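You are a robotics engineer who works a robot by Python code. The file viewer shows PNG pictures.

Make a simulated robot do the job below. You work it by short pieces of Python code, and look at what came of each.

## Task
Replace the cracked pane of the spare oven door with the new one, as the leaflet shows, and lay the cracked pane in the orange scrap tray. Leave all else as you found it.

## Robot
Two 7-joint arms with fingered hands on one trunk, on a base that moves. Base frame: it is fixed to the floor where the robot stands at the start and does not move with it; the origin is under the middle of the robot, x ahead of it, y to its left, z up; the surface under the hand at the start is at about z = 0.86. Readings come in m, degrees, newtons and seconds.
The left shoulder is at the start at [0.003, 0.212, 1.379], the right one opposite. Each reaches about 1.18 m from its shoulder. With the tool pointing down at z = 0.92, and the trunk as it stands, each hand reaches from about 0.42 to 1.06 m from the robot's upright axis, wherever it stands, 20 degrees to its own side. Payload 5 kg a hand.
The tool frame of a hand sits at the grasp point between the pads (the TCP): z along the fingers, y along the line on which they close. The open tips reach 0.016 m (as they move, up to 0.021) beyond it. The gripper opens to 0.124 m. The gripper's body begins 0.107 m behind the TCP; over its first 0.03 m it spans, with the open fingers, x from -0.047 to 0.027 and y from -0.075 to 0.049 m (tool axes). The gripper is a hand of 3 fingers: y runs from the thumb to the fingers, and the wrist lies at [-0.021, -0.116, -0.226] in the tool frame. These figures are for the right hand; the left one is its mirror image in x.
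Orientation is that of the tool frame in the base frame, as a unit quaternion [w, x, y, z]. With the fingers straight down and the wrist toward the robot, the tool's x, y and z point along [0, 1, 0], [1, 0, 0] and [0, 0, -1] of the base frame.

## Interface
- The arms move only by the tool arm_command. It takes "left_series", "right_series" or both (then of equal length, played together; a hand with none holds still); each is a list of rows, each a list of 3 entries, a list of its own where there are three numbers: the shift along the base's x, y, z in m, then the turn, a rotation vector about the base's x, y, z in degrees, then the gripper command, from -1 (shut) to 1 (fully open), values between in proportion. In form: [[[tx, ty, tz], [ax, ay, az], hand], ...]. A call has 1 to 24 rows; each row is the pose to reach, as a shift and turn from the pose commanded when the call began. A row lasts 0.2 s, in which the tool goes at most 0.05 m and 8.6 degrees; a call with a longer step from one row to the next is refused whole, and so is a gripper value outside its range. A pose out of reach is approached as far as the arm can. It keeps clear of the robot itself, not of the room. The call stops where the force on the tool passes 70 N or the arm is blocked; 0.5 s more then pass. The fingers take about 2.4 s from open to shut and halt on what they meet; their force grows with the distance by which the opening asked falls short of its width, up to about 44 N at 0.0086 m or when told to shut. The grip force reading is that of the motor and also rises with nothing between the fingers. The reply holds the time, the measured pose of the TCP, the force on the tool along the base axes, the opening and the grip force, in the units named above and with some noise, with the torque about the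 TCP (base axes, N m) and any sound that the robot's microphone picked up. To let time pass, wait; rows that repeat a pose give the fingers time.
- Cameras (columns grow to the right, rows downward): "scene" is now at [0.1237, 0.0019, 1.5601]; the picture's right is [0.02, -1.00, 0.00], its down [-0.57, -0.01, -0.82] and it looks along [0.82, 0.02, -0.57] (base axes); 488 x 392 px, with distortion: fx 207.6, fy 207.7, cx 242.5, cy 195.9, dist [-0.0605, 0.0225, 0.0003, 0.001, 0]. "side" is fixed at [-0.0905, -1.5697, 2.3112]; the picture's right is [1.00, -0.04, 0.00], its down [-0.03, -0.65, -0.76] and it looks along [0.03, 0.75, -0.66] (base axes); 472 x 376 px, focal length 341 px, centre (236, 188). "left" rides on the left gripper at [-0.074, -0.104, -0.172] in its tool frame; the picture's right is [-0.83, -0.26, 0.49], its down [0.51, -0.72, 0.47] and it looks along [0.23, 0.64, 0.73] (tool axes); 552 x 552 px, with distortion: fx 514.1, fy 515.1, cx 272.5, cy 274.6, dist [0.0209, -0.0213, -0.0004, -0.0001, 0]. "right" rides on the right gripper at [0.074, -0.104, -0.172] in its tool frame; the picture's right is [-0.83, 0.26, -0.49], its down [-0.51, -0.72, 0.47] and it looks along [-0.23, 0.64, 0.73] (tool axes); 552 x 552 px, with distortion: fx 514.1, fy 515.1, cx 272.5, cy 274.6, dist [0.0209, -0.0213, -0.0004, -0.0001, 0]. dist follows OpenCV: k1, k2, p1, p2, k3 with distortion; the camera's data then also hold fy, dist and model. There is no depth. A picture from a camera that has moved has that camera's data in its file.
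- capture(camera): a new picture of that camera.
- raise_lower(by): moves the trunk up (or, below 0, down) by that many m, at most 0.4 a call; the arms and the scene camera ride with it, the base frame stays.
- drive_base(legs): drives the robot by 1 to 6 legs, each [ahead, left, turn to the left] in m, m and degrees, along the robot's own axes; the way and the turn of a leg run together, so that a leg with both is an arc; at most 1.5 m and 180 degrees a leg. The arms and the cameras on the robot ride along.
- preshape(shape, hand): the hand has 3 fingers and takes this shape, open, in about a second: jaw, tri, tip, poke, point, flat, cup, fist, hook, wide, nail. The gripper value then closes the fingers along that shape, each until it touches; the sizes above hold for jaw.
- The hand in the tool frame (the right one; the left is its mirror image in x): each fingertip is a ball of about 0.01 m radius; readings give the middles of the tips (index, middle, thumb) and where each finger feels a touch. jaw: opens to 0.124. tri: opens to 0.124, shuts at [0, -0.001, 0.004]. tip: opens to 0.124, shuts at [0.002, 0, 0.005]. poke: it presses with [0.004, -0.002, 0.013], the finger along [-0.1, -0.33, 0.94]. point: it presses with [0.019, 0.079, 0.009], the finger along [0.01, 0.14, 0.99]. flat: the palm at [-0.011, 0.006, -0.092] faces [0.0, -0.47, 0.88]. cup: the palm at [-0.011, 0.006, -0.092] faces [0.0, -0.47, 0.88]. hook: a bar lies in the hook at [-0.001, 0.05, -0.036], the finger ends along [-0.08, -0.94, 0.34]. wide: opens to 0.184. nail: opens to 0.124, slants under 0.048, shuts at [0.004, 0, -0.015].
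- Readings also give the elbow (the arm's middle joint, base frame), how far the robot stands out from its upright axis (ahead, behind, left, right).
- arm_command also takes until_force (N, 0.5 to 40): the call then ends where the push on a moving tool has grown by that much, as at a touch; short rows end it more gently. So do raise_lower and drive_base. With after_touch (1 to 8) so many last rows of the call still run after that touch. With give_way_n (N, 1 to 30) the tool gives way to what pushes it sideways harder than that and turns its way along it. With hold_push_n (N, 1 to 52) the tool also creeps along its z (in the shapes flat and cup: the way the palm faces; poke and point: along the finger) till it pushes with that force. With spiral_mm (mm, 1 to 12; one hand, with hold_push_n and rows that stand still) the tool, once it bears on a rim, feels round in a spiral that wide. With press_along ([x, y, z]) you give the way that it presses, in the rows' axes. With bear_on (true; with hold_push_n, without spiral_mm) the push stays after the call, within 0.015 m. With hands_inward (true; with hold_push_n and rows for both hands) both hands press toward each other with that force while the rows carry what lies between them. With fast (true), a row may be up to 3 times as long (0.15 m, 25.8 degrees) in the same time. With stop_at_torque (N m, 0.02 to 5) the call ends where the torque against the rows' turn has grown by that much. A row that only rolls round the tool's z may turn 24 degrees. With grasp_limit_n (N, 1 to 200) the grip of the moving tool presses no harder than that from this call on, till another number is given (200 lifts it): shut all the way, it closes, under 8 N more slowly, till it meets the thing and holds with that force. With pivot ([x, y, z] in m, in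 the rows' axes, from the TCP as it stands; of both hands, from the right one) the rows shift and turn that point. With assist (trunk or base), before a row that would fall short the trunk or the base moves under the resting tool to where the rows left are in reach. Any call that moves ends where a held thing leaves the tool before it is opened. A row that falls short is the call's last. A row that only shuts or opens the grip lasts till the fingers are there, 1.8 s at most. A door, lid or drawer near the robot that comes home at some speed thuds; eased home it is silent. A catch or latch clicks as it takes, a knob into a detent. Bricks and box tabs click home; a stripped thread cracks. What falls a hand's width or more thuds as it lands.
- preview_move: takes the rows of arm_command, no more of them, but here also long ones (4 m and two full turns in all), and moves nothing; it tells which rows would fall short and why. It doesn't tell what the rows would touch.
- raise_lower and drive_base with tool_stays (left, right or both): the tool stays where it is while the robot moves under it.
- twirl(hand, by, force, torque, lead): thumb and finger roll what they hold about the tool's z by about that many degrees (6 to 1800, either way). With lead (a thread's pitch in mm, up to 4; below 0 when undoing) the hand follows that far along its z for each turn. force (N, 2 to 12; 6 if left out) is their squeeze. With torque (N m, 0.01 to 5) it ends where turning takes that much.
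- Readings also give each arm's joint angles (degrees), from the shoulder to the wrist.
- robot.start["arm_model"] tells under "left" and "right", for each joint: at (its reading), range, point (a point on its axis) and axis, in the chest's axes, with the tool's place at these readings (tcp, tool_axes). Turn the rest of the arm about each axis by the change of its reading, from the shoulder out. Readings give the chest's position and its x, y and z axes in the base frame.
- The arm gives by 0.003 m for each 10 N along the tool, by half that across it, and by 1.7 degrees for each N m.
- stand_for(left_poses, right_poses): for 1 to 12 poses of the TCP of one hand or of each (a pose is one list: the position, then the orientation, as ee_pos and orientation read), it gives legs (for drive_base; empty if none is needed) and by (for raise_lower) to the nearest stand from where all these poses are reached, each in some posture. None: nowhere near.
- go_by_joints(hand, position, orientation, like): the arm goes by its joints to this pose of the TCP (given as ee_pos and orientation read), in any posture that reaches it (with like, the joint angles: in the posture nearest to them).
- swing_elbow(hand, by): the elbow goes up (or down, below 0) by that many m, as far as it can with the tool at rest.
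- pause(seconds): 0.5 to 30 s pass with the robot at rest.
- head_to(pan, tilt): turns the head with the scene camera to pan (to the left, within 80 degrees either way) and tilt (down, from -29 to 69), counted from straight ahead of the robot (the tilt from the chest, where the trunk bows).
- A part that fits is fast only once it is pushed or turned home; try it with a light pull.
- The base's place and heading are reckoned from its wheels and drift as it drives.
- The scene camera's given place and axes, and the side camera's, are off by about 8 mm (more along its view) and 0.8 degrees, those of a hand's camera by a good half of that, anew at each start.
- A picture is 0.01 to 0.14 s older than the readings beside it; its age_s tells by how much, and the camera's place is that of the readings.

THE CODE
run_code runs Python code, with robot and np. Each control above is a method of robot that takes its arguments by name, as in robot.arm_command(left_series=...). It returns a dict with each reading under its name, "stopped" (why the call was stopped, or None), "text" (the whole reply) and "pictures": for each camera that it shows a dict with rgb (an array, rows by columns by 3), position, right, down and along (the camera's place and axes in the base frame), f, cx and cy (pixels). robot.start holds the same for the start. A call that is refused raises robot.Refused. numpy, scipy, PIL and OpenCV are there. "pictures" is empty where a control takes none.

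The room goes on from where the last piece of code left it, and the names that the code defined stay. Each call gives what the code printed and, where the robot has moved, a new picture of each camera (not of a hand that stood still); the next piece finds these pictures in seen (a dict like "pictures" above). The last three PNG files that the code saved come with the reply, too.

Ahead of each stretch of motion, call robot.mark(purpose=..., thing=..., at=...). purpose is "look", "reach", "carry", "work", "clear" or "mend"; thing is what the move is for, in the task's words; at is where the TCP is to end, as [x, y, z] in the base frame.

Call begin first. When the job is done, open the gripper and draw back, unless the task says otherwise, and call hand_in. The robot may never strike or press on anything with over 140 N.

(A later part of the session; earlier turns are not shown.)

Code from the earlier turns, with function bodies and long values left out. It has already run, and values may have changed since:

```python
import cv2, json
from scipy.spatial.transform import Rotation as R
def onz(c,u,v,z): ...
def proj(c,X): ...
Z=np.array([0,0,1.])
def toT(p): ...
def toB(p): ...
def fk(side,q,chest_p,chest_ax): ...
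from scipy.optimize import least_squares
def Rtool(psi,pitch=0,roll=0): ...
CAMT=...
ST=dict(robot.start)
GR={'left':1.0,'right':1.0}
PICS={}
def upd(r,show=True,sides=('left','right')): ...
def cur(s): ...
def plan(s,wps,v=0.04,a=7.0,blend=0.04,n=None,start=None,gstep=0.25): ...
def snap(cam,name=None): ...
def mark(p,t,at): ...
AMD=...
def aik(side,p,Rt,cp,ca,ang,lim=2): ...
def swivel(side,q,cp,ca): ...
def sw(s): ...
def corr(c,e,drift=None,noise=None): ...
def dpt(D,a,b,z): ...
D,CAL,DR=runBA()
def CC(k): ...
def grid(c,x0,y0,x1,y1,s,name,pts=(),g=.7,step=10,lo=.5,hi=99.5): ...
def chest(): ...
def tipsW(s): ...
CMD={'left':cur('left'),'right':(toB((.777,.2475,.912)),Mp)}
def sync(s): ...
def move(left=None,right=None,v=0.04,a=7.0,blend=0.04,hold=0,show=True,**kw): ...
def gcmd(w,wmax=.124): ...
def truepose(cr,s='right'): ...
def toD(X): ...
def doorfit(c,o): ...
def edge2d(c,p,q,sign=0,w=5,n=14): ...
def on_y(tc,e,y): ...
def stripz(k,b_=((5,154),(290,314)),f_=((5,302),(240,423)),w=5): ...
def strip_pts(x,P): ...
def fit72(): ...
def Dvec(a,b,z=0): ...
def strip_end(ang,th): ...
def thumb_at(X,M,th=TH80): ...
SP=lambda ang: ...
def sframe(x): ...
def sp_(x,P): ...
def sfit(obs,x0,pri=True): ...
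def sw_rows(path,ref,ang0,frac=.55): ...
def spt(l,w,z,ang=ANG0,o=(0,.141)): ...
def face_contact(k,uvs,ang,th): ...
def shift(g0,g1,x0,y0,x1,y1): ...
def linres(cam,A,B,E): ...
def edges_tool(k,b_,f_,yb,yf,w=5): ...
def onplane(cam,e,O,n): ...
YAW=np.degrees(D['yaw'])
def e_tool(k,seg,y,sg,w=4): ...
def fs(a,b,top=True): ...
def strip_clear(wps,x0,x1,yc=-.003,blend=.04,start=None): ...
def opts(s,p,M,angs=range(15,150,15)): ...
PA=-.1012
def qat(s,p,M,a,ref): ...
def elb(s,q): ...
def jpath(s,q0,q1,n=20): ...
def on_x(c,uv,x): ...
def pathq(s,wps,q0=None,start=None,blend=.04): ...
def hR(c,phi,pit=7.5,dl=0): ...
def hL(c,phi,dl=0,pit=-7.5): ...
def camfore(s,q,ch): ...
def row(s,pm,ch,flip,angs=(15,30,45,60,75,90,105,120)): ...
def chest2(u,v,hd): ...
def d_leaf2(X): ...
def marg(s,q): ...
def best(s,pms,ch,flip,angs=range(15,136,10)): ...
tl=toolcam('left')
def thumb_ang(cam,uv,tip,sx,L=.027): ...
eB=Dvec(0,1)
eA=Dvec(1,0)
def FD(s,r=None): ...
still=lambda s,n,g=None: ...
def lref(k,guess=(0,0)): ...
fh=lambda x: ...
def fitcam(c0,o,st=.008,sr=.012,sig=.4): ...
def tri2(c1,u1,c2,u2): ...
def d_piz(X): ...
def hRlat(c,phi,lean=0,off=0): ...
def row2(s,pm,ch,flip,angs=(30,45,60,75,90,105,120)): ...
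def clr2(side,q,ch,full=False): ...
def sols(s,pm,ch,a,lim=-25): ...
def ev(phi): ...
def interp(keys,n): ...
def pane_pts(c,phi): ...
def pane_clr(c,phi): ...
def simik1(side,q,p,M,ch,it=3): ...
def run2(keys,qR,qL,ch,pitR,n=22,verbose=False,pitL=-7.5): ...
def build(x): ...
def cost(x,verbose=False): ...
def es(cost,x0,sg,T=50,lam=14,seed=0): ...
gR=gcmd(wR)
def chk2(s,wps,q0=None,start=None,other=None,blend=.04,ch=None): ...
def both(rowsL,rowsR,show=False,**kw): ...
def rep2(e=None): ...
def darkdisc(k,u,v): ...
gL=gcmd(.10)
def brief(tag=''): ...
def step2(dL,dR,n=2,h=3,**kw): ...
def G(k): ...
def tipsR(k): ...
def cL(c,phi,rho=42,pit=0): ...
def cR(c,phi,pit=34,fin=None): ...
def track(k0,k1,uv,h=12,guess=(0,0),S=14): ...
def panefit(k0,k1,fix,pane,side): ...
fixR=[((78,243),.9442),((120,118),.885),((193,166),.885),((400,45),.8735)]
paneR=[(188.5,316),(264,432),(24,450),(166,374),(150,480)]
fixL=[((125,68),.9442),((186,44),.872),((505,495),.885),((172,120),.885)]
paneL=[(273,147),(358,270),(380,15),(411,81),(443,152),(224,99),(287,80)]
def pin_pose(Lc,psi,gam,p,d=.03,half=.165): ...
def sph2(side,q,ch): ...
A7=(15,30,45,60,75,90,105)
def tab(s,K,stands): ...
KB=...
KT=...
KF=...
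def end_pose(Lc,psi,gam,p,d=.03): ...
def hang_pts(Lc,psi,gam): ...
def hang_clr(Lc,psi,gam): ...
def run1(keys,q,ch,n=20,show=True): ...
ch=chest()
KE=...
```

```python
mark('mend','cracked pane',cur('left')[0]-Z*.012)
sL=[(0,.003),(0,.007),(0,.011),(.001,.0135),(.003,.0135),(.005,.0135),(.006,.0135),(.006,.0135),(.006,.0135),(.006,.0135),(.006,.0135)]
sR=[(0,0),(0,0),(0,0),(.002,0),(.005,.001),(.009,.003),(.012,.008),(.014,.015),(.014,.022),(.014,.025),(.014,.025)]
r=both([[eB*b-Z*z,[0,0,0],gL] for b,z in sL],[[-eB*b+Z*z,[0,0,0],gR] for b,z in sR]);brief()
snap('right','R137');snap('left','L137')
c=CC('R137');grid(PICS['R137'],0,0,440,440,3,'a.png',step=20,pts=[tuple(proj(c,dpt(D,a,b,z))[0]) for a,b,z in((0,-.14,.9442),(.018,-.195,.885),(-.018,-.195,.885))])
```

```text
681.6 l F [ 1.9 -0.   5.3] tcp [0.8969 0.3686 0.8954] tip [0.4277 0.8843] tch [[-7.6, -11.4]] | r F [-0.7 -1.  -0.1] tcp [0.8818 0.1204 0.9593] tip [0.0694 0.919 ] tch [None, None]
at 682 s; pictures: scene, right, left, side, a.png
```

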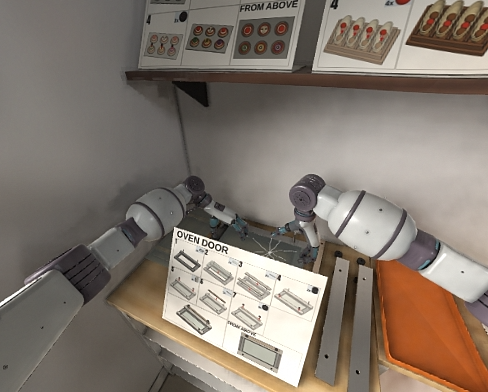

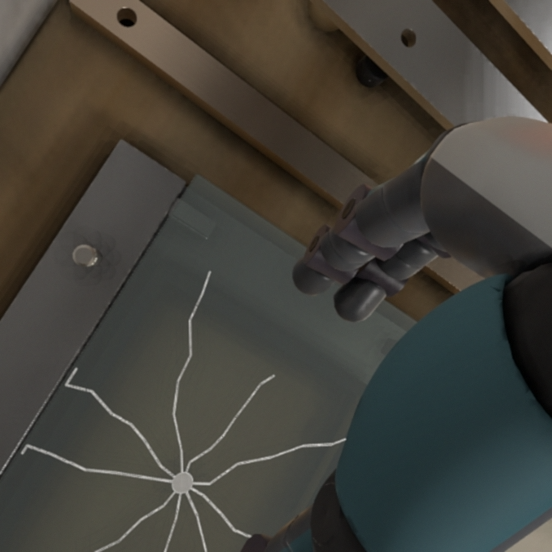

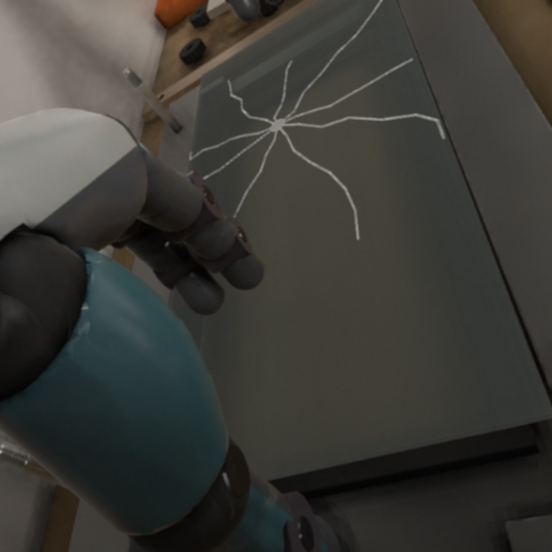

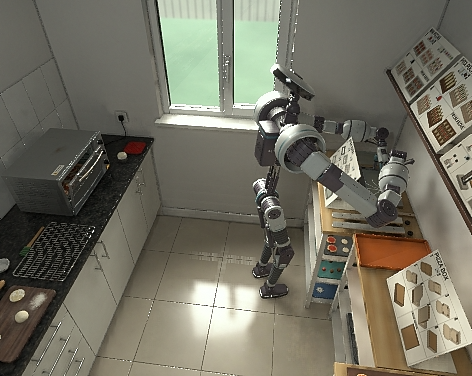

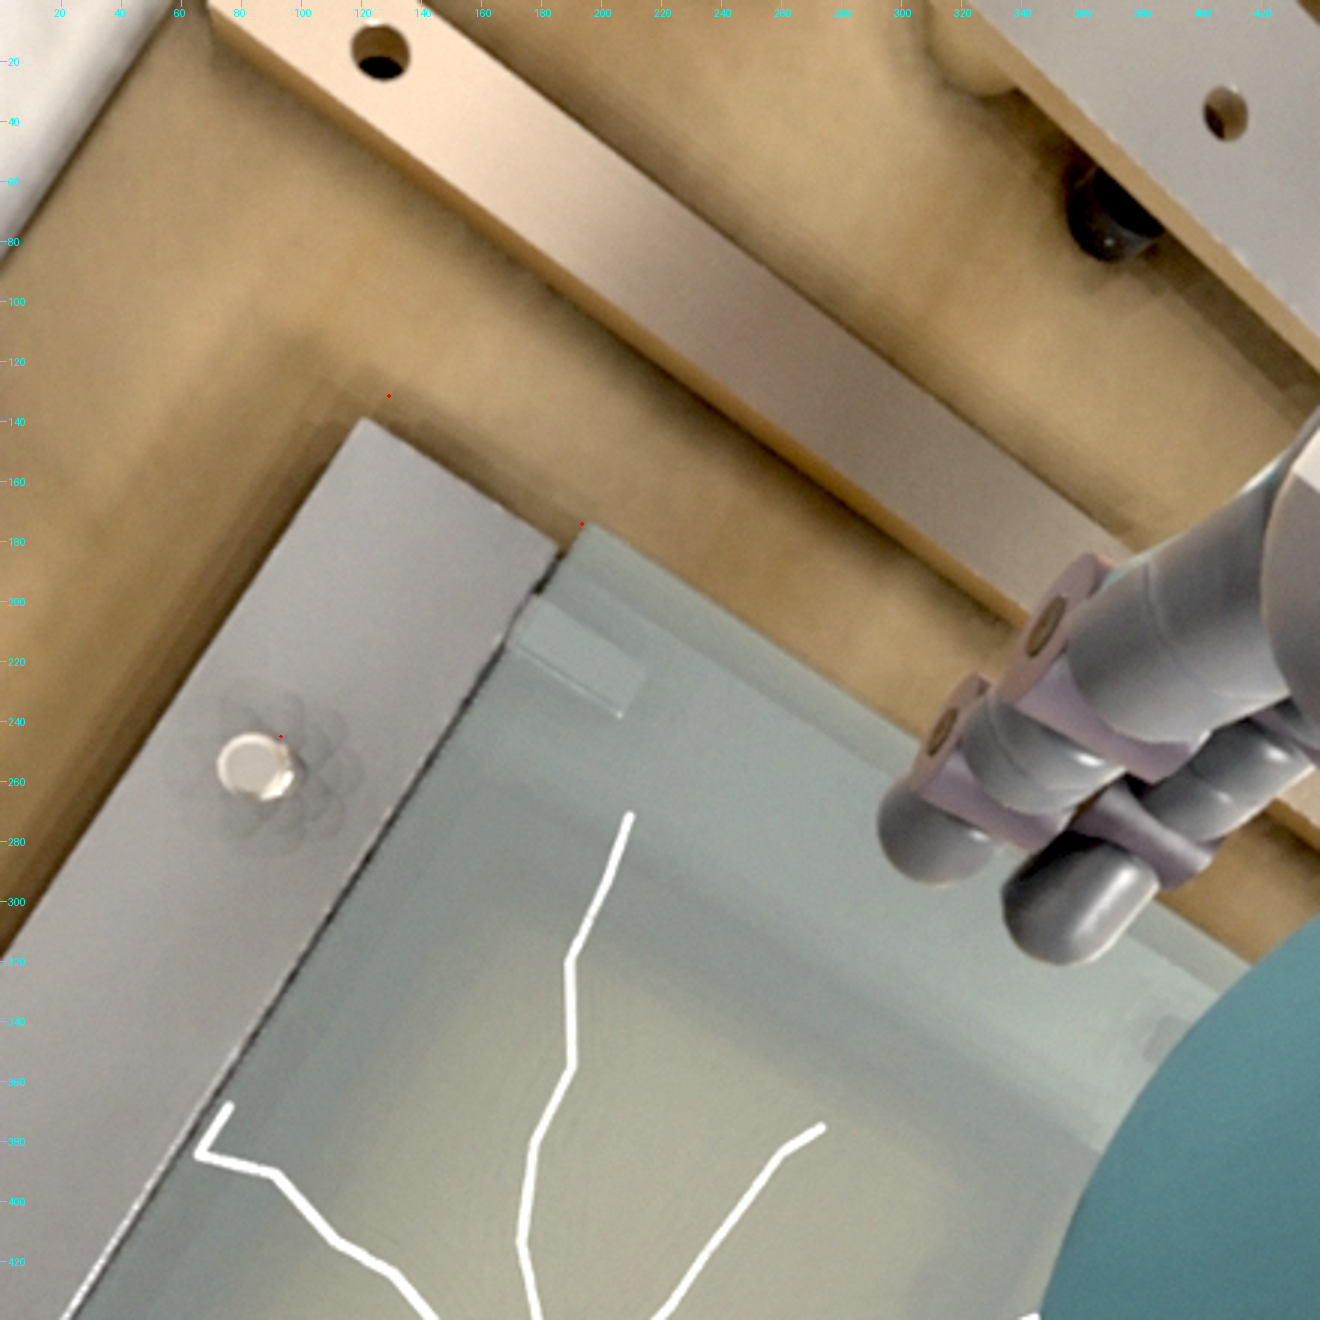

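```python
c=CC('R137');c126=CC('R126')
for k,cc,pts in(('R126',c126,{'stud':((73,259),.9442),'cornerB':((113,139.5),.885),'cornerF':((181,185),.885),'hhole':((115,20.5),.8727)}),('R137',c,{'stud':((83.5,255),.9442),'cornerB':((120.3,139),.885),'cornerF':((185,182),.885),'hhole':((126.5,17.3),.8727),'paneCorner':((196,173.5),.8895),'paneEnd':((290,230),.8895),'paneEnd2':((410,320),.8895),'handleEdge':((200,112),.8727),'handleEdge2':((330,197),.8727),'stripHole':((408,37.5),.891)})):
    print(k,{n:(toD(onz(cc,*uv,z))[:2].round(4).tolist(),toT(onz(cc,*uv,z))[:2].round(4).tolist()) for n,(uv,z) in pts.items()})
grid(PICS['L137'],270,380,552,552,4,'a.png',step=20)
cl=CC('L137')
print({n:toD(onz(cl,*uv,z))[:2].round(4).tolist() for n,(uv,z) in {'paneEnd':((400,453),.8847),'paneEnd2':((530,425),.8847),'block':((505,521),.885),'sealcorner':((537,428),.8804)}.items()},toD(tipsW('left')[2]).round(4))
```

```text
R126 {'stud': ([0.0018, -0.1411], [0.9774, 0.1048]), 'cornerB': ([0.0206, -0.195], [0.9951, 0.0506]), 'cornerF': ([-0.0161, -0.1947], [0.9585, 0.0515]), 'hhole': ([0.0512, -0.2463], [1.0246, -0.0014])}
R137 {'stud': ([0.0011, -0.1352], [0.9768, 0.1107]), 'cornerB': ([0.0196, -0.1896], [0.9942, 0.0559]), 'cornerF': ([-0.0164, -0.1894], [0.9582, 0.0569]), 'hhole': ([0.0497, -0.2452], [1.0232, -0.0002]), 'paneCorner': ([-0.0187, -0.1951], [0.9558, 0.0513]), 'paneEnd': ([-0.074, -0.1977], [0.9005, 0.0498]), 'paneEnd2': ([-0.1595, -0.1929], [0.8151, 0.0563]), 'handleEdge': ([-0.0042, -0.227], [0.9696, 0.019]), 'handleEdge2': ([-0.0883, -0.2299], [0.8855, 0.0179]), 'stripHole': ([-0.0757, -0.3221], [0.8962, -0.0746])}
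{'paneEnd': [-0.1335, 0.1596], 'paneEnd2': [-0.1739, 0.16], 'block': [-0.1596, 0.1843], 'sealcorner': [-0.1752, 0.1596]} [-0.0972  0.1799  0.8843]
at 682 s; pictures: a.png
```

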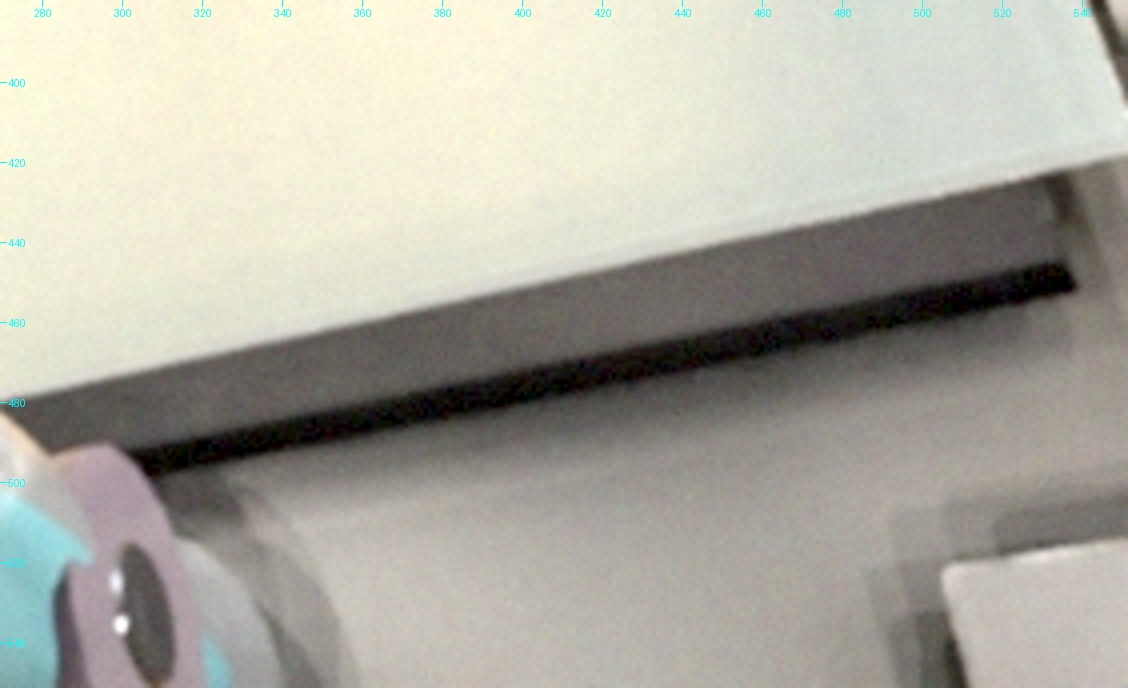

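```python
D['v']+=.0052;D['u']-=.0006
sync('left');sync('right')
pl_,Ml_=cur('left')
w1=[(pl_+Z*.05,Ml_,gL),(toB([.875,.41,1.02]),Rtool(-45,-3),gL)]
q1,s1=chk2('left',w1,other=ST['right_joint angles'])
MO=Rtool(-28,0);pO=toB([.66,.46,1.20])
for a in(30,36,42):
    q=qat('left',*s1,a,q1);print(a,(elb('left',q)-elb('left',q1))[2].round(3),end=' ');qO,_=chk2('left',[(toB([.80,.45,1.17]),Rtool(-33,0),gL),(pO,MO,gL)],q0=q,start=s1)
co=dict(tl);co.update(position=pO+MO@tl['position'],right=MO@tl['right'],down=MO@tl['down'],along=MO@tl['along'])
print('view',proj(co,[dpt(D,a,b,.885) for a,b in((PA,.175),(PA,-.175),(-.18,.175),(-.02,.175))]+[toB([.877,.33,1.19]),toB([.877,.15,1.05]),toB([.675,.543,.887]),toB([1.02,.543,.887])]).round().tolist())
# right
wT=.046;gT=gcmd(wT);TH46=np.array([0,-.0345,.004])
MS=Rtool(90+YAW,-33)
tS=toB([.8775,.0385,.8785]);pS=tS-MS@TH46;print(toT(pS))
w2=[(toB([.88,.08,1.02]),Rtool(-50,15),.3),(toB([.89,.05,1.03]),Rtool(10,0),0),(toB([.88,.05,1.0]),Rtool(60,-20),gT),(pS+Z*.04,MS,gT)]
q2,s2=chk2('right',w2,other=ST['left_joint angles'])
```

```text
chk left {'leaf': (0.02, 'fore'), 'left': (-0.019, 'upper'), 'self': (0.02, 'cam')} margin [107, 48, 91, 58, 65, 37, 93] swivel 65 q [63, 39, -56, 86, 85, -65, -33] arm-arm 0.153
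30 -0.123 chk left {'leaf': (0.027, 'fore'), 'left': (0.013, 'upper'), 'self': (0.032, 'cam')} margin [108, 45, 127, 24, 95, 8, 134] swivel 31 q [42, 36, -4, 120, 69, -107, -9] arm-arm 
36 -0.107 chk left {'leaf': (0.037, 'fore'), 'left': (-0.019, 'upper'), 'self': (0.038, 'cam')} margin [109, 49, 121, 24, 91, 15, 135] swivel 39 q [43, 43, -9, 120, 73, -100, -7] arm-arm 
42 -0.089 chk left {'leaf': (0.046, 'finger'), 'left': (-0.048, 'upper'), 'self': (0.045, 'cam')} margin [111, 52, 116, 24, 87, 22, 137] swivel 48 q [45, 49, -15, 120, 77, -93, -5] arm-arm 
view [[298.0, 341.0], [476.0, 109.0], [347.0, 378.0], [256.0, 308.0], [191.0, 76.0], [396.0, 44.0], [376.0, 565.0], [174.0, 360.0]]
[0.878  0.0652 0.9006]
chk right {'leaf': (0.033, 'cam'), 'shelf': (0.038, 'upper')} margin [62, 63, -1, 21, 99, 4, 9] swivel 133 q [107, 51, -148, 98, 50, 36, 26] arm-arm 0.157
at 682 s; pictures: none, as the robot has not moved
```

```python
for ps,z in((-70,.97),(-62,.99),(-55,.98)):
    w1=[(pl_+Z*.04,Ml_,gL),(toB([.89,.385,z]),Rtool(ps,-5),gL)]
    print(ps,z,end=' ');q1,s1=chk2('left',w1)
    for a in(34,40):
        q=qat('left',*s1,a,q1);print('   ',a,(elb('left',q)-elb('left',q1))[2].round(3),clr2('left',q,chest()),end=' ');qO,_=chk2('left',[(toB([.86,.42,1.08]),Rtool(-42,0),gL),(toB([.78,.43,1.17]),Rtool(-33,0),gL),(toB([.68,.43,1.20]),MO,gL)],q0=q,start=s1)
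print('right')
for ps,pt in((40,5),(65,0),(89,0)):
    w2=[(toB([.88,.08,1.01]),Rtool(-50,22),.3),(toB([.89,.06,1.02]),Rtool(0,12),0),(toB([.88,.06,1.0]),Rtool(ps,pt),gT)]
    print(ps,pt,end=' ');q2,s2=chk2('right',w2)
    for a in(50,62):
        q=qat('right',*s2,a,q2);print('   ',a,(elb('right',q)-elb('right',q2))[2].round(3),clr2('right',q,chest()),end=' ');qS,_=chk2('right',[(pS+Z*.06,Rtool(85,-24),gT),(pS+Z*.03,MS,gT),(pS,MS,gT)],q0=q,start=s2)
```

```text
-70 0.97 chk left {'leaf': (0.02, 'fore'), 'left': (0.027, 'upper'), 'self': (0.021, 'cam')} margin [106, 48, 91, 59, 65, 37, 93] swivel 61 q [64, 30, -56, 70, 96, -75, -65] arm-arm 
    34 -0.08 (0.0, 'self:cam') chk left {'leaf': (0.006, 'fore'), 'left': (0.002, 'upper'), 'self': (0.002, 'cam')} margin [111, 43, 119, 24, 90, 12, 108] swivel 36 q [45, 38, -11, 120, 69, -103, -5] arm-arm 
    40 -0.065 (0.006, 'self:cam') chk left {'leaf': (0.016, 'fore'), 'left': (-0.033, 'upper'), 'self': (0.008, 'cam')} margin [113, 46, 114, 24, 86, 20, 109] swivel 45 q [47, 45, -17, 120, 74, -95, -3] arm-arm 
-62 0.99 chk left {'leaf': (0.02, 'fore'), 'left': (0.013, 'upper'), 'self': (0.02, 'cam')} margin [106, 48, 91, 59, 65, 37, 93] swivel 62 q [64, 33, -55, 76, 93, -71, -55] arm-arm 
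    34 -0.089 (0.006, 'leaf:fore') chk left {'leaf': (0.011, 'fore'), 'left': (-0.001, 'upper'), 'self': (0.014, 'cam')} margin [111, 44, 120, 24, 93, 13, 118] swivel 37 q [45, 38, -11, 120, 70, -102, -5] arm-arm 
    40 -0.073 (0.016, 'leaf:fore') chk left {'leaf': (0.022, 'fore'), 'left': (-0.034, 'upper'), 'self': (0.02, 'cam')} margin [113, 47, 114, 24, 88, 20, 119] swivel 45 q [47, 45, -18, 120, 74, -95, -2] arm-arm 
-55 0.98 chk left {'leaf': (0.02, 'fore'), 'left': (0.007, 'upper'), 'self': (0.021, 'cam')} margin [107, 48, 91, 59, 65, 37, 93] swivel 63 q [62, 34, -56, 79, 90, -66, -48] arm-arm 
    34 -0.095 (0.004, 'leaf:fore') chk left {'leaf': (0.008, 'fore'), 'left': (-0.002, 'upper'), 'self': (0.025, 'cam')} margin [111, 45, 121, 24, 94, 13, 124] swivel 37 q [45, 38, -12, 120, 70, -102, -5] arm-arm 
    40 -0.079 (0.012, 'leaf:fore') chk left {'leaf': (0.017, 'fore'), 'left': (-0.034, 'upper'), 'self': (0.031, 'cam')} margin [113, 48, 115, 24, 90, 20, 125] swivel 45 q [47, 45, -18, 120, 74, -95, -2] arm-arm 
right
40 5 chk right {'leaf': (0.073, 'cam')} margin [98, 63, 69, 28, 100, 9, 10] swivel 85 q [71, 58, -78, 116, 52, -63, 45] arm-arm 
    50 -0.197 (0.073, 'leaf:cam') chk right {'leaf': (0.057, 'cam'), 'self': (0.061, 'cam')} margin [85, 63, 118, 28, 60, 32, 102] swivel 52 q [19, 40, -19, 95, 104, -54, -70] arm-arm 
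    62 -0.135 (0.073, 'leaf:cam') chk right {'leaf': (0.057, 'cam'), 'self': (0.074, 'cam')} margin [91, 72, 105, 28, 49, 39, 98] swivel 64 q [25, 49, -32, 95, 115, -45, -74] arm-arm 
65 0 chk right {'leaf': (0.073, 'cam')} margin [98, 63, 68, 28, 96, 9, 10] swivel 87 q [72, 61, -79, 113, 68, -48, 11] arm-arm 
    50 -0.206 (0.074, 'leaf:cam') chk right {'leaf': (0.072, 'cam'), 'self': (0.054, 'cam')} margin [84, 59, 122, 31, 64, 41, 104] swivel 46 q [18, 36, -14, 95, 100, -59, -68] arm-arm 
    62 -0.146 (0.074, 'leaf:cam') chk right {'leaf': (0.072, 'cam'), 'self': (0.068, 'cam')} margin [88, 68, 109, 31, 54, 50, 100] swivel 59 q [22, 45, -25, 95, 110, -49, -72] arm-arm 
89 0 chk right {} margin [98, 63, 69, 29, 72, 9, 10] swivel 86 q [72, 59, -77, 105, 92, -51, -28] arm-arm 
    50 -0.189 (0.049, 'self:cam') chk right {'self': (0.05, 'cam')} margin [83, 57, 121, 38, 66, 37, 104] swivel 43 q [17, 34, -11, 95, 98, -61, -68] arm-arm 
    62 -0.131 (0.062, 'self:cam') chk right {'self': (0.064, 'cam')} margin [87, 67, 108, 38, 56, 47, 101] swivel 57 q [21, 44, -24, 95, 108, -50, -71] arm-arm
at 682 s; pictures: none, as the robot has not moved
```

```python
for u_,v_,z,ps in((.92,.37,1.04,-62),(.93,.36,1.06,-58),(.92,.36,1.03,-55)):
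    w1=[(pl_+Z*.04,Ml_,gL),(toB([u_,v_,z]),Rtool(ps,-4),gL)]
    print(u_,v_,z,ps,end=' ');q1,s1=chk2('left',w1);print('   elbow',toT(elb('left',q1)).round(3))
    for a in(26,30):
        q=qat('left',*s1,a,q1);print('   ',a,(elb('left',q)-elb('left',q1))[2].round(3),clr2('left',q,chest()),end=' ');qO,_=chk2('left',[(toB([.88,.41,1.13]),Rtool(-42,0),gL),(toB([.79,.44,1.19]),Rtool(-33,0),gL),(toB([.67,.45,1.20]),MO,gL)],q0=q,start=s1);print('      elbow',toT(elb('left',qO)).round(3))
```

```text
0.92 0.37 1.04 -62 chk left {'leaf': (0.02, 'fore'), 'left': (0.025, 'upper'), 'self': (0.02, 'cam')} margin [101, 48, 91, 59, 65, 37, 93] swivel 61 q [69, 30, -56, 73, 93, -74, -52] arm-arm 
   elbow [0.442 0.554 1.198]
    26 -0.1 (-0.009, 'leaf:fore') chk left {'leaf': (-0.002, 'fore'), 'left': (0.037, 'upper'), 'shelf': (0.055, 'wrist'), 'self': (0.006, 'cam')} margin [108, 38, 125, 24, 98, 5, 119] swivel 27 q [42, 31, -3, 120, 66, -110, -10] arm-arm 
      elbow [0.316 0.542 1.069]
    30 -0.092 (-0.001, 'leaf:fore') chk left {'leaf': (0.006, 'fore'), 'left': (0.011, 'upper'), 'shelf': (0.056, 'wrist'), 'self': (0.01, 'cam')} margin [109, 40, 122, 24, 95, 9, 120] swivel 33 q [43, 36, -6, 120, 69, -106, -8] arm-arm 
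      elbow [0.295 0.568 1.088]
0.93 0.36 1.06 -58 chk left {'leaf': (0.02, 'fore'), 'left': (0.025, 'upper'), 'self': (0.02, 'cam')} margin [100, 48, 91, 59, 65, 37, 93] swivel 61 q [70, 29, -56, 75, 91, -72, -46] arm-arm 
   elbow [0.447 0.554 1.205]
    26 -0.102 (-0.006, 'leaf:fore') chk left {'leaf': (0.003, 'fore'), 'left': (0.033, 'upper'), 'shelf': (0.055, 'wrist'), 'self': (0.014, 'cam')} margin [108, 38, 125, 24, 98, 5, 124] swivel 28 q [42, 32, -3, 120, 66, -110, -10] arm-arm 
      elbow [0.313 0.546 1.071]
    30 -0.094 (0.002, 'leaf:fore') chk left {'leaf': (0.011, 'fore'), 'left': (0.008, 'upper'), 'shelf': (0.056, 'wrist'), 'self': (0.018, 'cam')} margin [109, 40, 121, 24, 95, 10, 125] swivel 33 q [43, 37, -7, 120, 69, -105, -8] arm-arm 
      elbow [0.292 0.571 1.09 ]
0.92 0.36 1.03 -55 chk left {'leaf': (0.019, 'fore'), 'left': (0.02, 'upper'), 'self': (0.021, 'cam')} margin [103, 48, 90, 59, 65, 37, 93] swivel 62 q [67, 31, -57, 77, 89, -69, -43] arm-arm 
   elbow [0.43  0.559 1.189]
    26 -0.108 (-0.021, 'leaf:fore') chk left {'leaf': (-0.012, 'fore'), 'left': (0.035, 'upper'), 'shelf': (0.055, 'wrist'), 'self': (0.018, 'cam')} margin [108, 38, 125, 24, 98, 5, 125] swivel 27 q [42, 32, -3, 120, 66, -110, -10] arm-arm 
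      elbow [0.314 0.544 1.07 ]
    30 -0.1 (-0.012, 'leaf:fore') chk left {'leaf': (-0.003, 'fore'), 'left': (0.01, 'upper'), 'shelf': (0.056, 'wrist'), 'self': (0.022, 'cam')} margin [109, 40, 122, 24, 95, 9, 126] swivel 33 q [43, 36, -7, 120, 69, -106, -8] arm-arm 
      elbow [0.294 0.569 1.088]
at 682 s; pictures: none, as the robot has not moved
```

```python
import time
from PIL import Image
ims=[]
for c,n in(('scene','S138'),('side','D138'),('left','L138'),('right','R138')):
    k=snap(c,n);ims.append(Image.fromarray(np.array(k['rgb']).astype(np.uint8)))
W=Image.new('RGB',(1960,790))
W.paste(ims[0].resize((976,784),Image.LANCZOS),(0,0));W.paste(ims[1].resize((944,752),Image.LANCZOS),(980,0));W.save('a.png')
W=Image.new('RGB',(1660,828))
W.paste(ims[2].resize((828,828),Image.LANCZOS),(0,0));W.paste(ims[3].resize((828,828),Image.LANCZOS),(830,0));W.save('b.png')
print(ST['left_joint angles'],ST['right_joint angles'],sw('left'),sw('right'))
```

```text
[61.6, 24.9, -56.3, 59.8, 98.2, -76.5, -80.1] [58.9, 39.9, -60.0, 102.0, 63.7, -102.4, 164.5] 60.0 66.2
at 682 s; pictures: a.png, b.png
```

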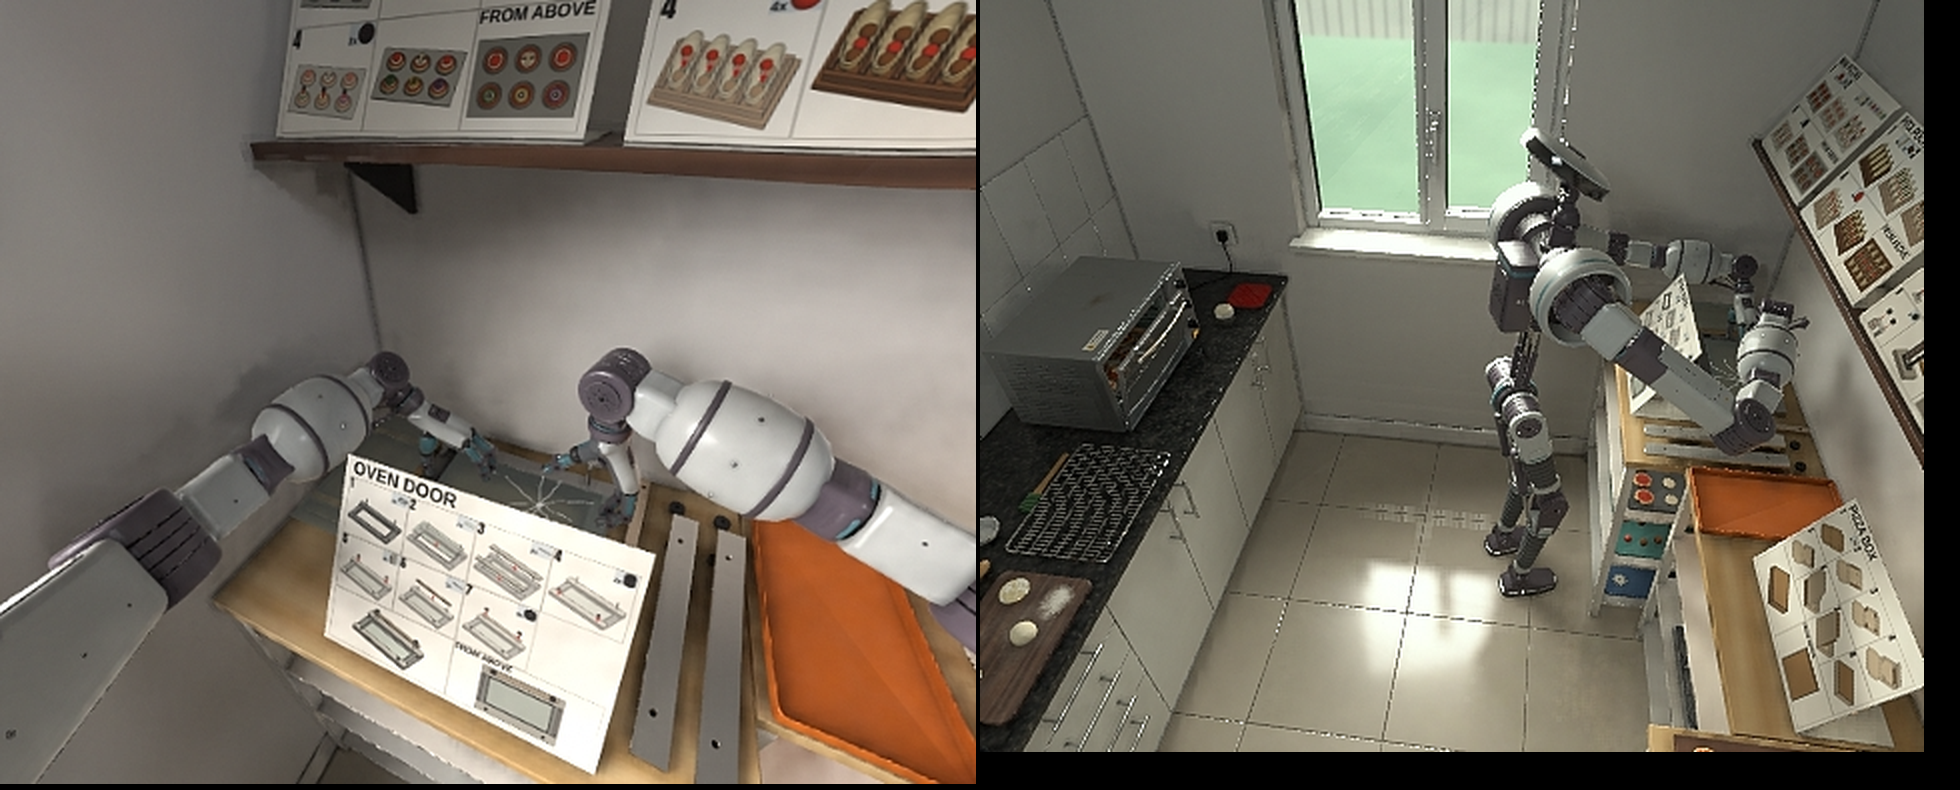

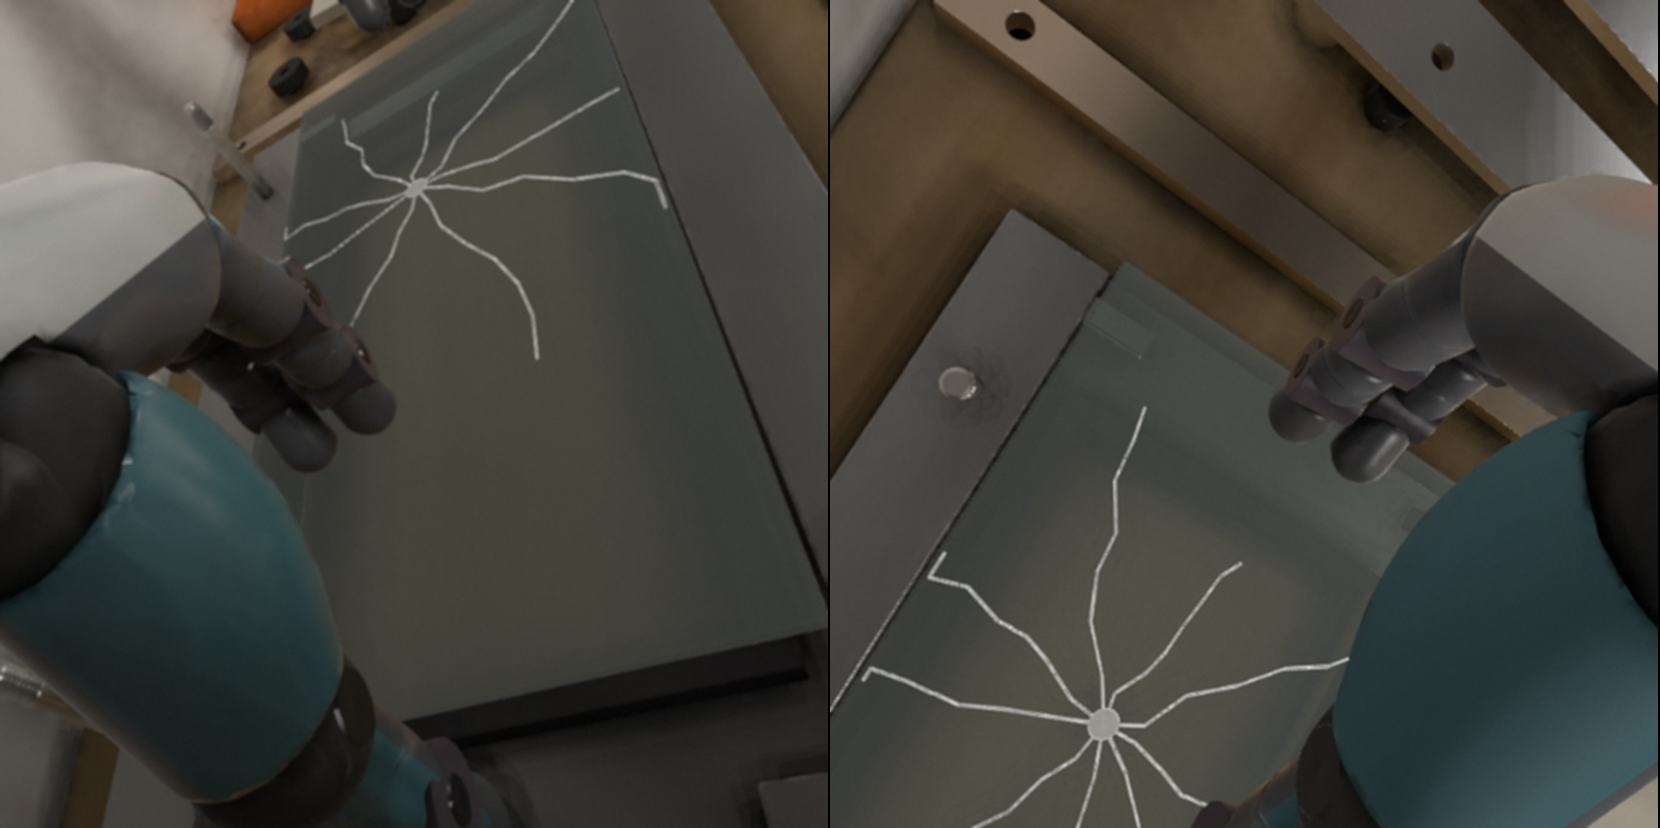

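```python
sync('left');sync('right')
pl_,Ml_=cur('left')
gl=GR['left']
w1=[(pl_+[0,0,.04],Ml_,gl),(toB([.93,.36,1.06]),Rtool(-58,-4),gl)]
q1,e1=chk2('left',w1,other=ST['right_joint angles'])
print(toT(elb('left',q1)))
for a in(60,52,45,38,30):
    qa=qat('left',*e1,a,q1)
    if qa is None: print(a,None);continue
    print(a,toT(elb('left',qa)).round(3),clr2('left',qa,chest(),True))
    w2=[(toB([.88,.41,1.13]),Rtool(-42,-2),gl)]
    q2,e2=chk2('left',w2,q0=qa,start=e1);print('    elb',toT(elb('left',q2)).round(3))
    w2=[(toB([.88,.41,1.13]),Rtool(-42,-2),gl),(toB([.79,.44,1.19]),Rtool(-33),gl),(toB([.67,.45,1.20]),MO,gl)]
    q2,e2=chk2('left',w2,q0=qa,start=e1);print('    elb',toT(elb('left',q2)).round(3))
```

```text
chk left {'leaf': (0.02, 'fore'), 'left': (0.025, 'upper'), 'self': (0.02, 'cam')} margin [100, 48, 91, 59, 65, 37, 93] swivel 61 q [70, 29, -56, 75, 91, -72, -46] arm-arm 0.152
[0.4471 0.5536 1.2051]
60 [0.447 0.552 1.202] {'leaf': (0.067, 'fore'), 'piz': (0.779, 'finger'), 'rear': (0.081, 'finger'), 'left': (0.027, 'upper'), 'shelf': (0.129, 'wrist'), 'self': (0.042, 'cam')}
chk left {'leaf': (0.076, 'fore'), 'left': (-0.028, 'upper'), 'shelf': (0.064, 'wrist'), 'self': (0.045, 'cam')} margin [99, 53, 92, 55, 74, 43, 129] swivel 63 q [71, 39, -54, 89, 85, -72, -24] arm-arm 
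    elb [0.388 0.607 1.231]
chk left {'leaf': (0.047, 'finger'), 'left': (-0.103, 'upper'), 'shelf': (0.06, 'wrist'), 'self': (0.046, 'cam')} margin [99, 54, 92, 24, 75, 41, 129] swivel 72 q [66, 66, -47, 120, 87, -72, -1] arm-arm 
    elb [0.188 0.682 1.287]
52 [0.451 0.532 1.173] {'leaf': (0.049, 'fore'), 'piz': (0.779, 'finger'), 'rear': (0.081, 'finger'), 'left': (0.047, 'upper'), 'shelf': (0.13, 'wrist'), 'self': (0.036, 'cam')}
chk left {'leaf': (0.059, 'fore'), 'left': (-0.007, 'upper'), 'shelf': (0.063, 'wrist'), 'self': (0.039, 'cam')} margin [105, 50, 100, 55, 80, 37, 128] swivel 55 q [65, 36, -45, 89, 79, -78, -25] arm-arm 
    elb [0.396 0.586 1.194]
chk left {'leaf': (0.047, 'finger'), 'left': (-0.09, 'upper'), 'shelf': (0.06, 'wrist'), 'self': (0.039, 'cam')} margin [105, 51, 100, 24, 80, 34, 129] swivel 64 q [56, 61, -34, 120, 84, -79, -2] arm-arm 
    elb [0.203 0.669 1.239]
45 [0.455 0.512 1.15 ] {'leaf': (0.034, 'fore'), 'piz': (0.779, 'finger'), 'rear': (0.081, 'finger'), 'left': (0.067, 'upper'), 'shelf': (0.131, 'wrist'), 'self': (0.029, 'cam')}
chk left {'leaf': (0.043, 'fore'), 'left': (0.015, 'upper'), 'shelf': (0.062, 'wrist'), 'self': (0.032, 'cam')} margin [108, 47, 107, 55, 86, 32, 128] swivel 47 q [62, 32, -37, 89, 74, -83, -26] arm-arm 
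    elb [0.405 0.564 1.164]
chk left {'leaf': (0.045, 'fore'), 'left': (-0.069, 'upper'), 'shelf': (0.062, 'wrist'), 'self': (0.033, 'cam')} margin [108, 48, 108, 24, 84, 27, 128] swivel 55 q [50, 54, -24, 120, 80, -86, -3] arm-arm 
    elb [0.224 0.648 1.19 ]
38 [0.46 0.49 1.13] {'leaf': (0.019, 'fore'), 'piz': (0.779, 'finger'), 'rear': (0.081, 'finger'), 'left': (0.088, 'fore'), 'shelf': (0.13, 'wrist'), 'self': (0.023, 'cam')}
chk left {'leaf': (0.027, 'fore'), 'left': (0.042, 'upper'), 'shelf': (0.062, 'wrist'), 'self': (0.025, 'cam')} margin [111, 44, 114, 55, 91, 27, 126] swivel 40 q [58, 27, -30, 89, 69, -88, -28] arm-arm 
    elb [0.415 0.537 1.138]
chk left {'leaf': (0.029, 'fore'), 'left': (-0.038, 'upper'), 'shelf': (0.062, 'wrist'), 'self': (0.026, 'cam')} margin [111, 44, 114, 24, 89, 20, 127] swivel 45 q [45, 46, -15, 120, 75, -95, -5] arm-arm 
    elb [0.253 0.617 1.139]
30 [0.468 0.462 1.111] {'leaf': (0.002, 'fore'), 'piz': (0.779, 'finger'), 'rear': (0.081, 'finger'), 'left': (0.098, 'fore'), 'shelf': (0.129, 'wrist'), 'self': (0.015, 'cam')}
chk left {'leaf': (0.01, 'fore'), 'left': (0.068, 'fore'), 'shelf': (0.062, 'wrist'), 'self': (0.017, 'cam')} margin [113, 40, 121, 55, 97, 21, 125] swivel 31 q [56, 22, -22, 89, 63, -94, -31] arm-arm 
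    elb [0.43  0.504 1.112]
chk left {'leaf': (0.011, 'fore'), 'left': (0.008, 'upper'), 'shelf': (0.06, 'wrist'), 'self': (0.018, 'cam')} margin [109, 40, 122, 24, 95, 10, 125] swivel 33 q [43, 37, -7, 120, 69, -105, -8] arm-arm 
    elb [0.292 0.571 1.091]
at 682 s; pictures: none, as the robot has not moved
```

```python
def simpath(s,wps,q,start,ch=None,v=.04,a=7,blend=.04):
    ch=ch or chest();pl=plan(s,wps,v,a,blend,start=start);mn=(9,'');rg=AMD[s]['rg'];mg=999
    for p,M,_ in pl:
        q=simik1(s,q,p,M,ch);c=clr2(s,q,ch);mn=min(mn,c);mg=min(mg,np.minimum(q-rg[:,0],rg[:,1]-q).min())
    return q,pl[-1][:2],mn,mg
ch=chest();q0=np.array(ST['left_joint angles'],float)
res=[]
import itertools
for (u,v,z,ps) in itertools.product((.88,.93),(.30,.35,.40),(1.08,1.14,1.19),(-55,-40)):
    w1=[(pl_+[0,0,.04],Ml_,gl),(toB([u,v,z]),Rtool(ps,-2),gl)]
    q1,e1,m1,g1=simpath('left',w1,q0,(pl_,Ml_))
    if m1[0]<.012: continue
    for a in(34,26,18):
        qa=qat('left',*e1,a,q1)
        if qa is None: continue
        w2=[(toB([.80,(v+.45)/2,1.20]),Rtool(-33),gl),(toB([.67,.45,1.20]),MO,gl)]
        q2,e2,m2,g2=simpath('left',w2,qa,e1)
        res.append((min(m1[0],m2[0],clr2('left',qa,ch)[0]),u,v,z,ps,a,m1,m2,round(g2),round(swivel('left',q2,*ch)),round(elb('left',qa)[2]-elb('left',q1)[2],3)))
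res.sort(key=lambda x:-x[0])
for r_ in res[:12]: print(r_)
```

```text
(0.02, 0.93, 0.3, 1.14, -55, 26, (0.02, 'leaf:fore'), (0.024, 'leaf:fore'), 5, 27, np.float64(-0.114))
(0.017, 0.93, 0.3, 1.14, -40, 26, (0.018, 'left:upper'), (0.025, 'leaf:fore'), 5, 27, np.float64(-0.13))
(0.016, 0.93, 0.35, 1.14, -55, 26, (0.019, 'left:upper'), (0.02, 'self:cam'), 5, 27, np.float64(-0.109))
(0.011, 0.93, 0.3, 1.14, -55, 18, (0.02, 'leaf:fore'), (0.014, 'leaf:fore'), -4, 16, np.float64(-0.128))
(0.009, 0.93, 0.4, 1.08, -55, 26, (0.014, 'left:upper'), (0.013, 'self:cam'), 4, 27, np.float64(-0.103))
(0.008, 0.93, 0.35, 1.14, -55, 18, (0.019, 'left:upper'), (0.012, 'self:cam'), -4, 17, np.float64(-0.122))
(0.007, 0.93, 0.3, 1.14, -40, 18, (0.018, 'left:upper'), (0.013, 'leaf:fore'), -3, 17, np.float64(-0.146))
(0.001, 0.93, 0.4, 1.08, -55, 18, (0.014, 'left:upper'), (0.005, 'self:cam'), -4, 16, np.float64(-0.116))
(-0.003, 0.93, 0.35, 1.08, -55, 26, (0.021, 'leaf:fore'), (0.009, 'leaf:fore'), 4, 27, np.float64(-0.109))
(-0.01, 0.93, 0.3, 1.08, -40, 34, (0.02, 'leaf:fore'), (-0.01, 'left:upper'), 14, 38, np.float64(-0.11))
(-0.011, 0.93, 0.3, 1.08, -55, 34, (0.02, 'leaf:fore'), (-0.011, 'left:upper'), 14, 38, np.float64(-0.095))
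(-0.011, 0.93, 0.3, 1.14, -40, 34, (0.018, 'left:upper'), (-0.011, 'left:upper'), 14, 38, np.float64(-0.11))
at 682 s; pictures: none, as the robot has not moved
```

```python
def chkboth(wl,wr,ql=None,qr=None,sl=None,sr=None,v=.04,a=7,blend=.04):
    ch=chest();W={'left':wl,'right':wr};S={'left':sl or CMD['left'],'right':sr or CMD['right']}
    N=max(len(plan(s,w,v,a,blend,start=S[s])) for s,w in W.items());Q={'left':np.array(ST['left_joint angles'] if ql is None else ql,float),'right':np.array(ST['right_joint angles'] if qr is None else qr,float)}
    pl={s:plan(s,w,v,a,blend,n=N,start=S[s]) for s,w in W.items()};aa=9;mn={s:(9,'') for s in W};mg={s:999 for s in W}
    for i in range(N):
        for s in W:
            for f in (0,): Q[s]=simik1(s,Q[s],*pl[s][i][:2],ch)
            mn[s]=min(mn[s],clr2(s,Q[s],ch));mg[s]=min(mg[s],marg(s,Q[s]))
        A,ra,_=sph2('left',Q['left'],ch);B,rb,_=sph2('right',Q['right'],ch);aa=min(aa,float((np.linalg.norm(A[:,None]-B[None],axis=2)-ra[:,None]-rb[None]).min()))
    print('rows',N,'arm-arm',round(aa,3),{s:(mn[s],round(mg[s]),round(swivel(s,Q[s],*ch)),Q[s].round().astype(int).tolist()) for s in W})
    return Q,{s:pl[s][-1][:2] for s in W}
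w1=[(pl_+[0,0,.04],Ml_,gl),(toB([.93,.31,1.14]),Rtool(-55,-2),gl)]
wr=[(toB([.88,.08,1.01]),Rtool(-50,22),gR),(toB([.89,.06,1.02]),Rtool(0,12),gR),(toB([.88,.06,1.0]),Rtool(65,0),gT)]
Q,E=chkboth(w1,wr)
qa=qat('left',*E['left'],27,Q['left'])
for pi_,ro in((0,0),(8,0),(-8,0),(0,8),(0,-8)):
    Mo=Rtool(-28,pi_,ro)
    q2,e2,m2,g2=simpath('left',[(toB([.80,.38,1.20]),Rtool(-33,pi_/2,ro/2),gl),(toB([.67,.45,1.20]),Mo,gl)],qa,E['left'])
    cp=e2[0]+Mo@CAMT['left'][0];al=Mo@np.array([.23,.64,.73])
    print(pi_,ro,m2,round(g2),q2.round(),toT(cp).round(3),'looks at',toT(cp+al*(.885-cp[2])/al[2]).round(3))
print(toT(pS),gT,TH46)
```

```text
rows 24 arm-arm 0.157 {'left': ((0.018, 'leaf:fore'), 37, 61, [75, 28, -57, 81, 88, -75, -33]), 'right': ((0.073, 'leaf:cam'), 9, 87, [72, 61, -79, 113, 68, -48, 11])}
0 0 (0.026, 'self:cam') 6 [  42.   33.   -4.  120.   67. -109.   -9.] [0.543 0.433 1.372] looks at [0.992 0.369 0.885]
8 0 (0.022, 'left:upper') 0 [  47.   33.   -9.  117.   66. -115.   -7.] [0.565 0.422 1.385] looks at [0.921 0.393 0.885]
-8 0 (0.026, 'self:cam') 12 [  38.   32.    1.  122.   68. -103.  -12.] [0.523 0.444 1.356] looks at [1.086 0.339 0.885]
0 8 (0.022, 'left:upper') 8 [  42.   34.   -6.  124.   62. -107.  -12.] [0.533 0.413 1.36 ] looks at [1.027 0.406 0.885]
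0 -8 (0.026, 'left:fore') 4 [  43.   31.   -2.  116.   72. -111.   -7.] [0.555 0.455 1.381] looks at [0.965 0.331 0.885]
[0.878  0.0652 0.9006] -0.25806451612903225 [ 0.     -0.0345  0.004 ]
at 682 s; pictures: none, as the robot has not moved
```

```python
mark('reach','cracked pane',pS)
r=move(left=w1,right=wr)
print(sw('left'),sw('right'))
```

```text
t 687.6 stopped: None {}
  left T [0.9277 0.3133 1.1383] F [ 0.   0.5 -0.9] w 0.1003 gf 0.0 q [75.0, 28.1, -57.2, 80.8, 88.2, -74.4, -33.3] elb [0.468 0.553 1.238]
  right T [0.8785 0.0581 0.9981] F [ 0.4 -0.4  0.9] w 0.0455 gf 0.0 q [73.0, 61.9, -81.4, 113.3, 67.6, -46.3, 11.7] elb [ 0.686 -0.465  1.283]
61.2 88.4
at 688 s; pictures: scene, right, left, side
```

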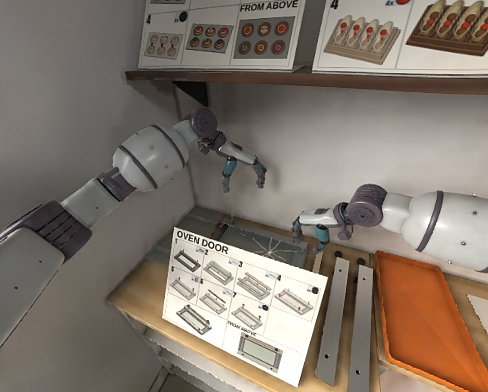

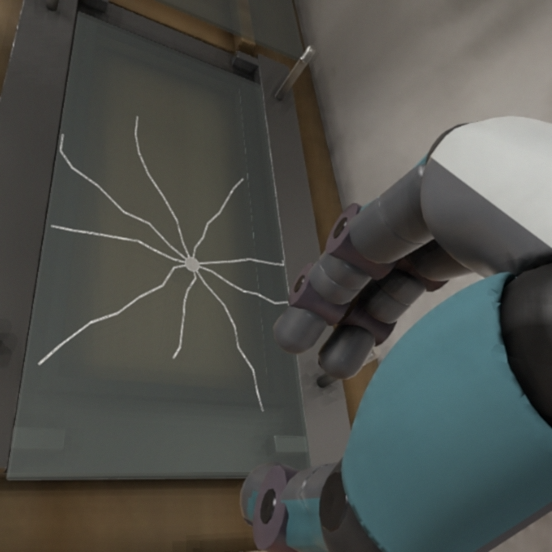

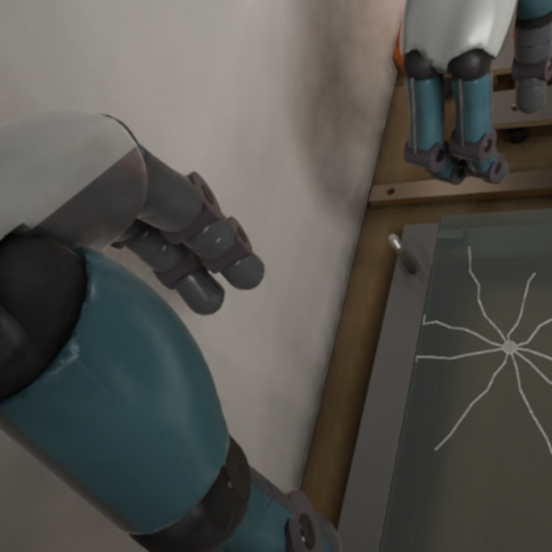

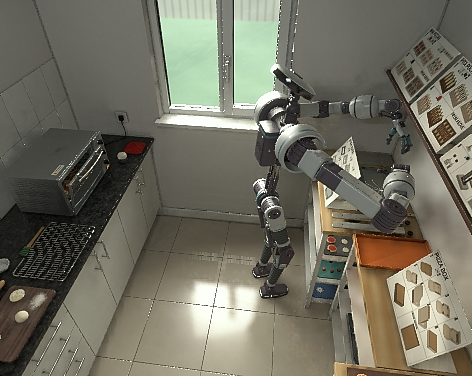

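```python
snap('right','R139');snap('left','L139')
ql=np.array(ST['left_joint angles']);qa=qat('left',*CMD['left'],28,ql);dzl=elb('left',qa)[2]-elb('left',ql)[2];print(dzl,clr2('left',qa,chest()))
r=robot.swing_elbow(hand='left',by=float(dzl));upd(r);sync('left')
r=robot.swing_elbow(hand='right',by=-.15);upd(r);sync('right')
print(sw('left'),sw('right'))
MO=Rtool(-30,-4)
wl=[(toB([.80,.38,1.20]),Rtool(-35,-3),gl),(toB([.67,.45,1.20]),MO,gl)]
wr=[(pS+[0,0,.06],Rtool(85,-24),gT),(pS+[0,0,.03],MS,gT)]
Q,E=chkboth(wl,wr)
```

```text
-0.10675543922840491 (0.023, 'self:cam')
t 689.1 stopped: None {}
  left T [0.9275 0.3132 1.1388] F [-0.9 -0.3  0.3] w 0.1003 gf 0.0 q [61.7, 14.9, -29.2, 80.9, 66.9, -93.5, -37.4] elb [0.488 0.464 1.137]
  right T [0.8786 0.058  0.9985] F [ 0.6 -0.6  0.2] w 0.0451 gf 0.1 q [73.1, 61.9, -81.3, 113.4, 67.6, -46.3, 11.8] elb [ 0.69  -0.464  1.281]
t 691.3 stopped: None {}
  left T [0.928  0.3111 1.1384] F [ 0.  -1.2 -1. ] w 0.1003 gf 0.0 q [61.7, 14.9, -29.3, 80.9, 66.9, -93.5, -37.4] elb [0.491 0.462 1.138]
  right T [0.8781 0.0594 0.9972] F [-0.5 -0.1 -0.9] w 0.0451 gf 0.0 q [40.3, 50.7, -37.8, 113.3, 60.8, -67.1, 0.0] elb [ 0.639 -0.434  1.131]
32.0 62.1
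rows 9 arm-arm 0.183 {'left': ((0.0, 'left:upper'), 15, 35, [41, 39, -6, 120, 73, -100, -10]), 'right': ((0.068, 'leaf:cam'), 31, 59, [23, 47, -25, 97, 110, -49, -68])}
at 691 s; pictures: scene, side
```

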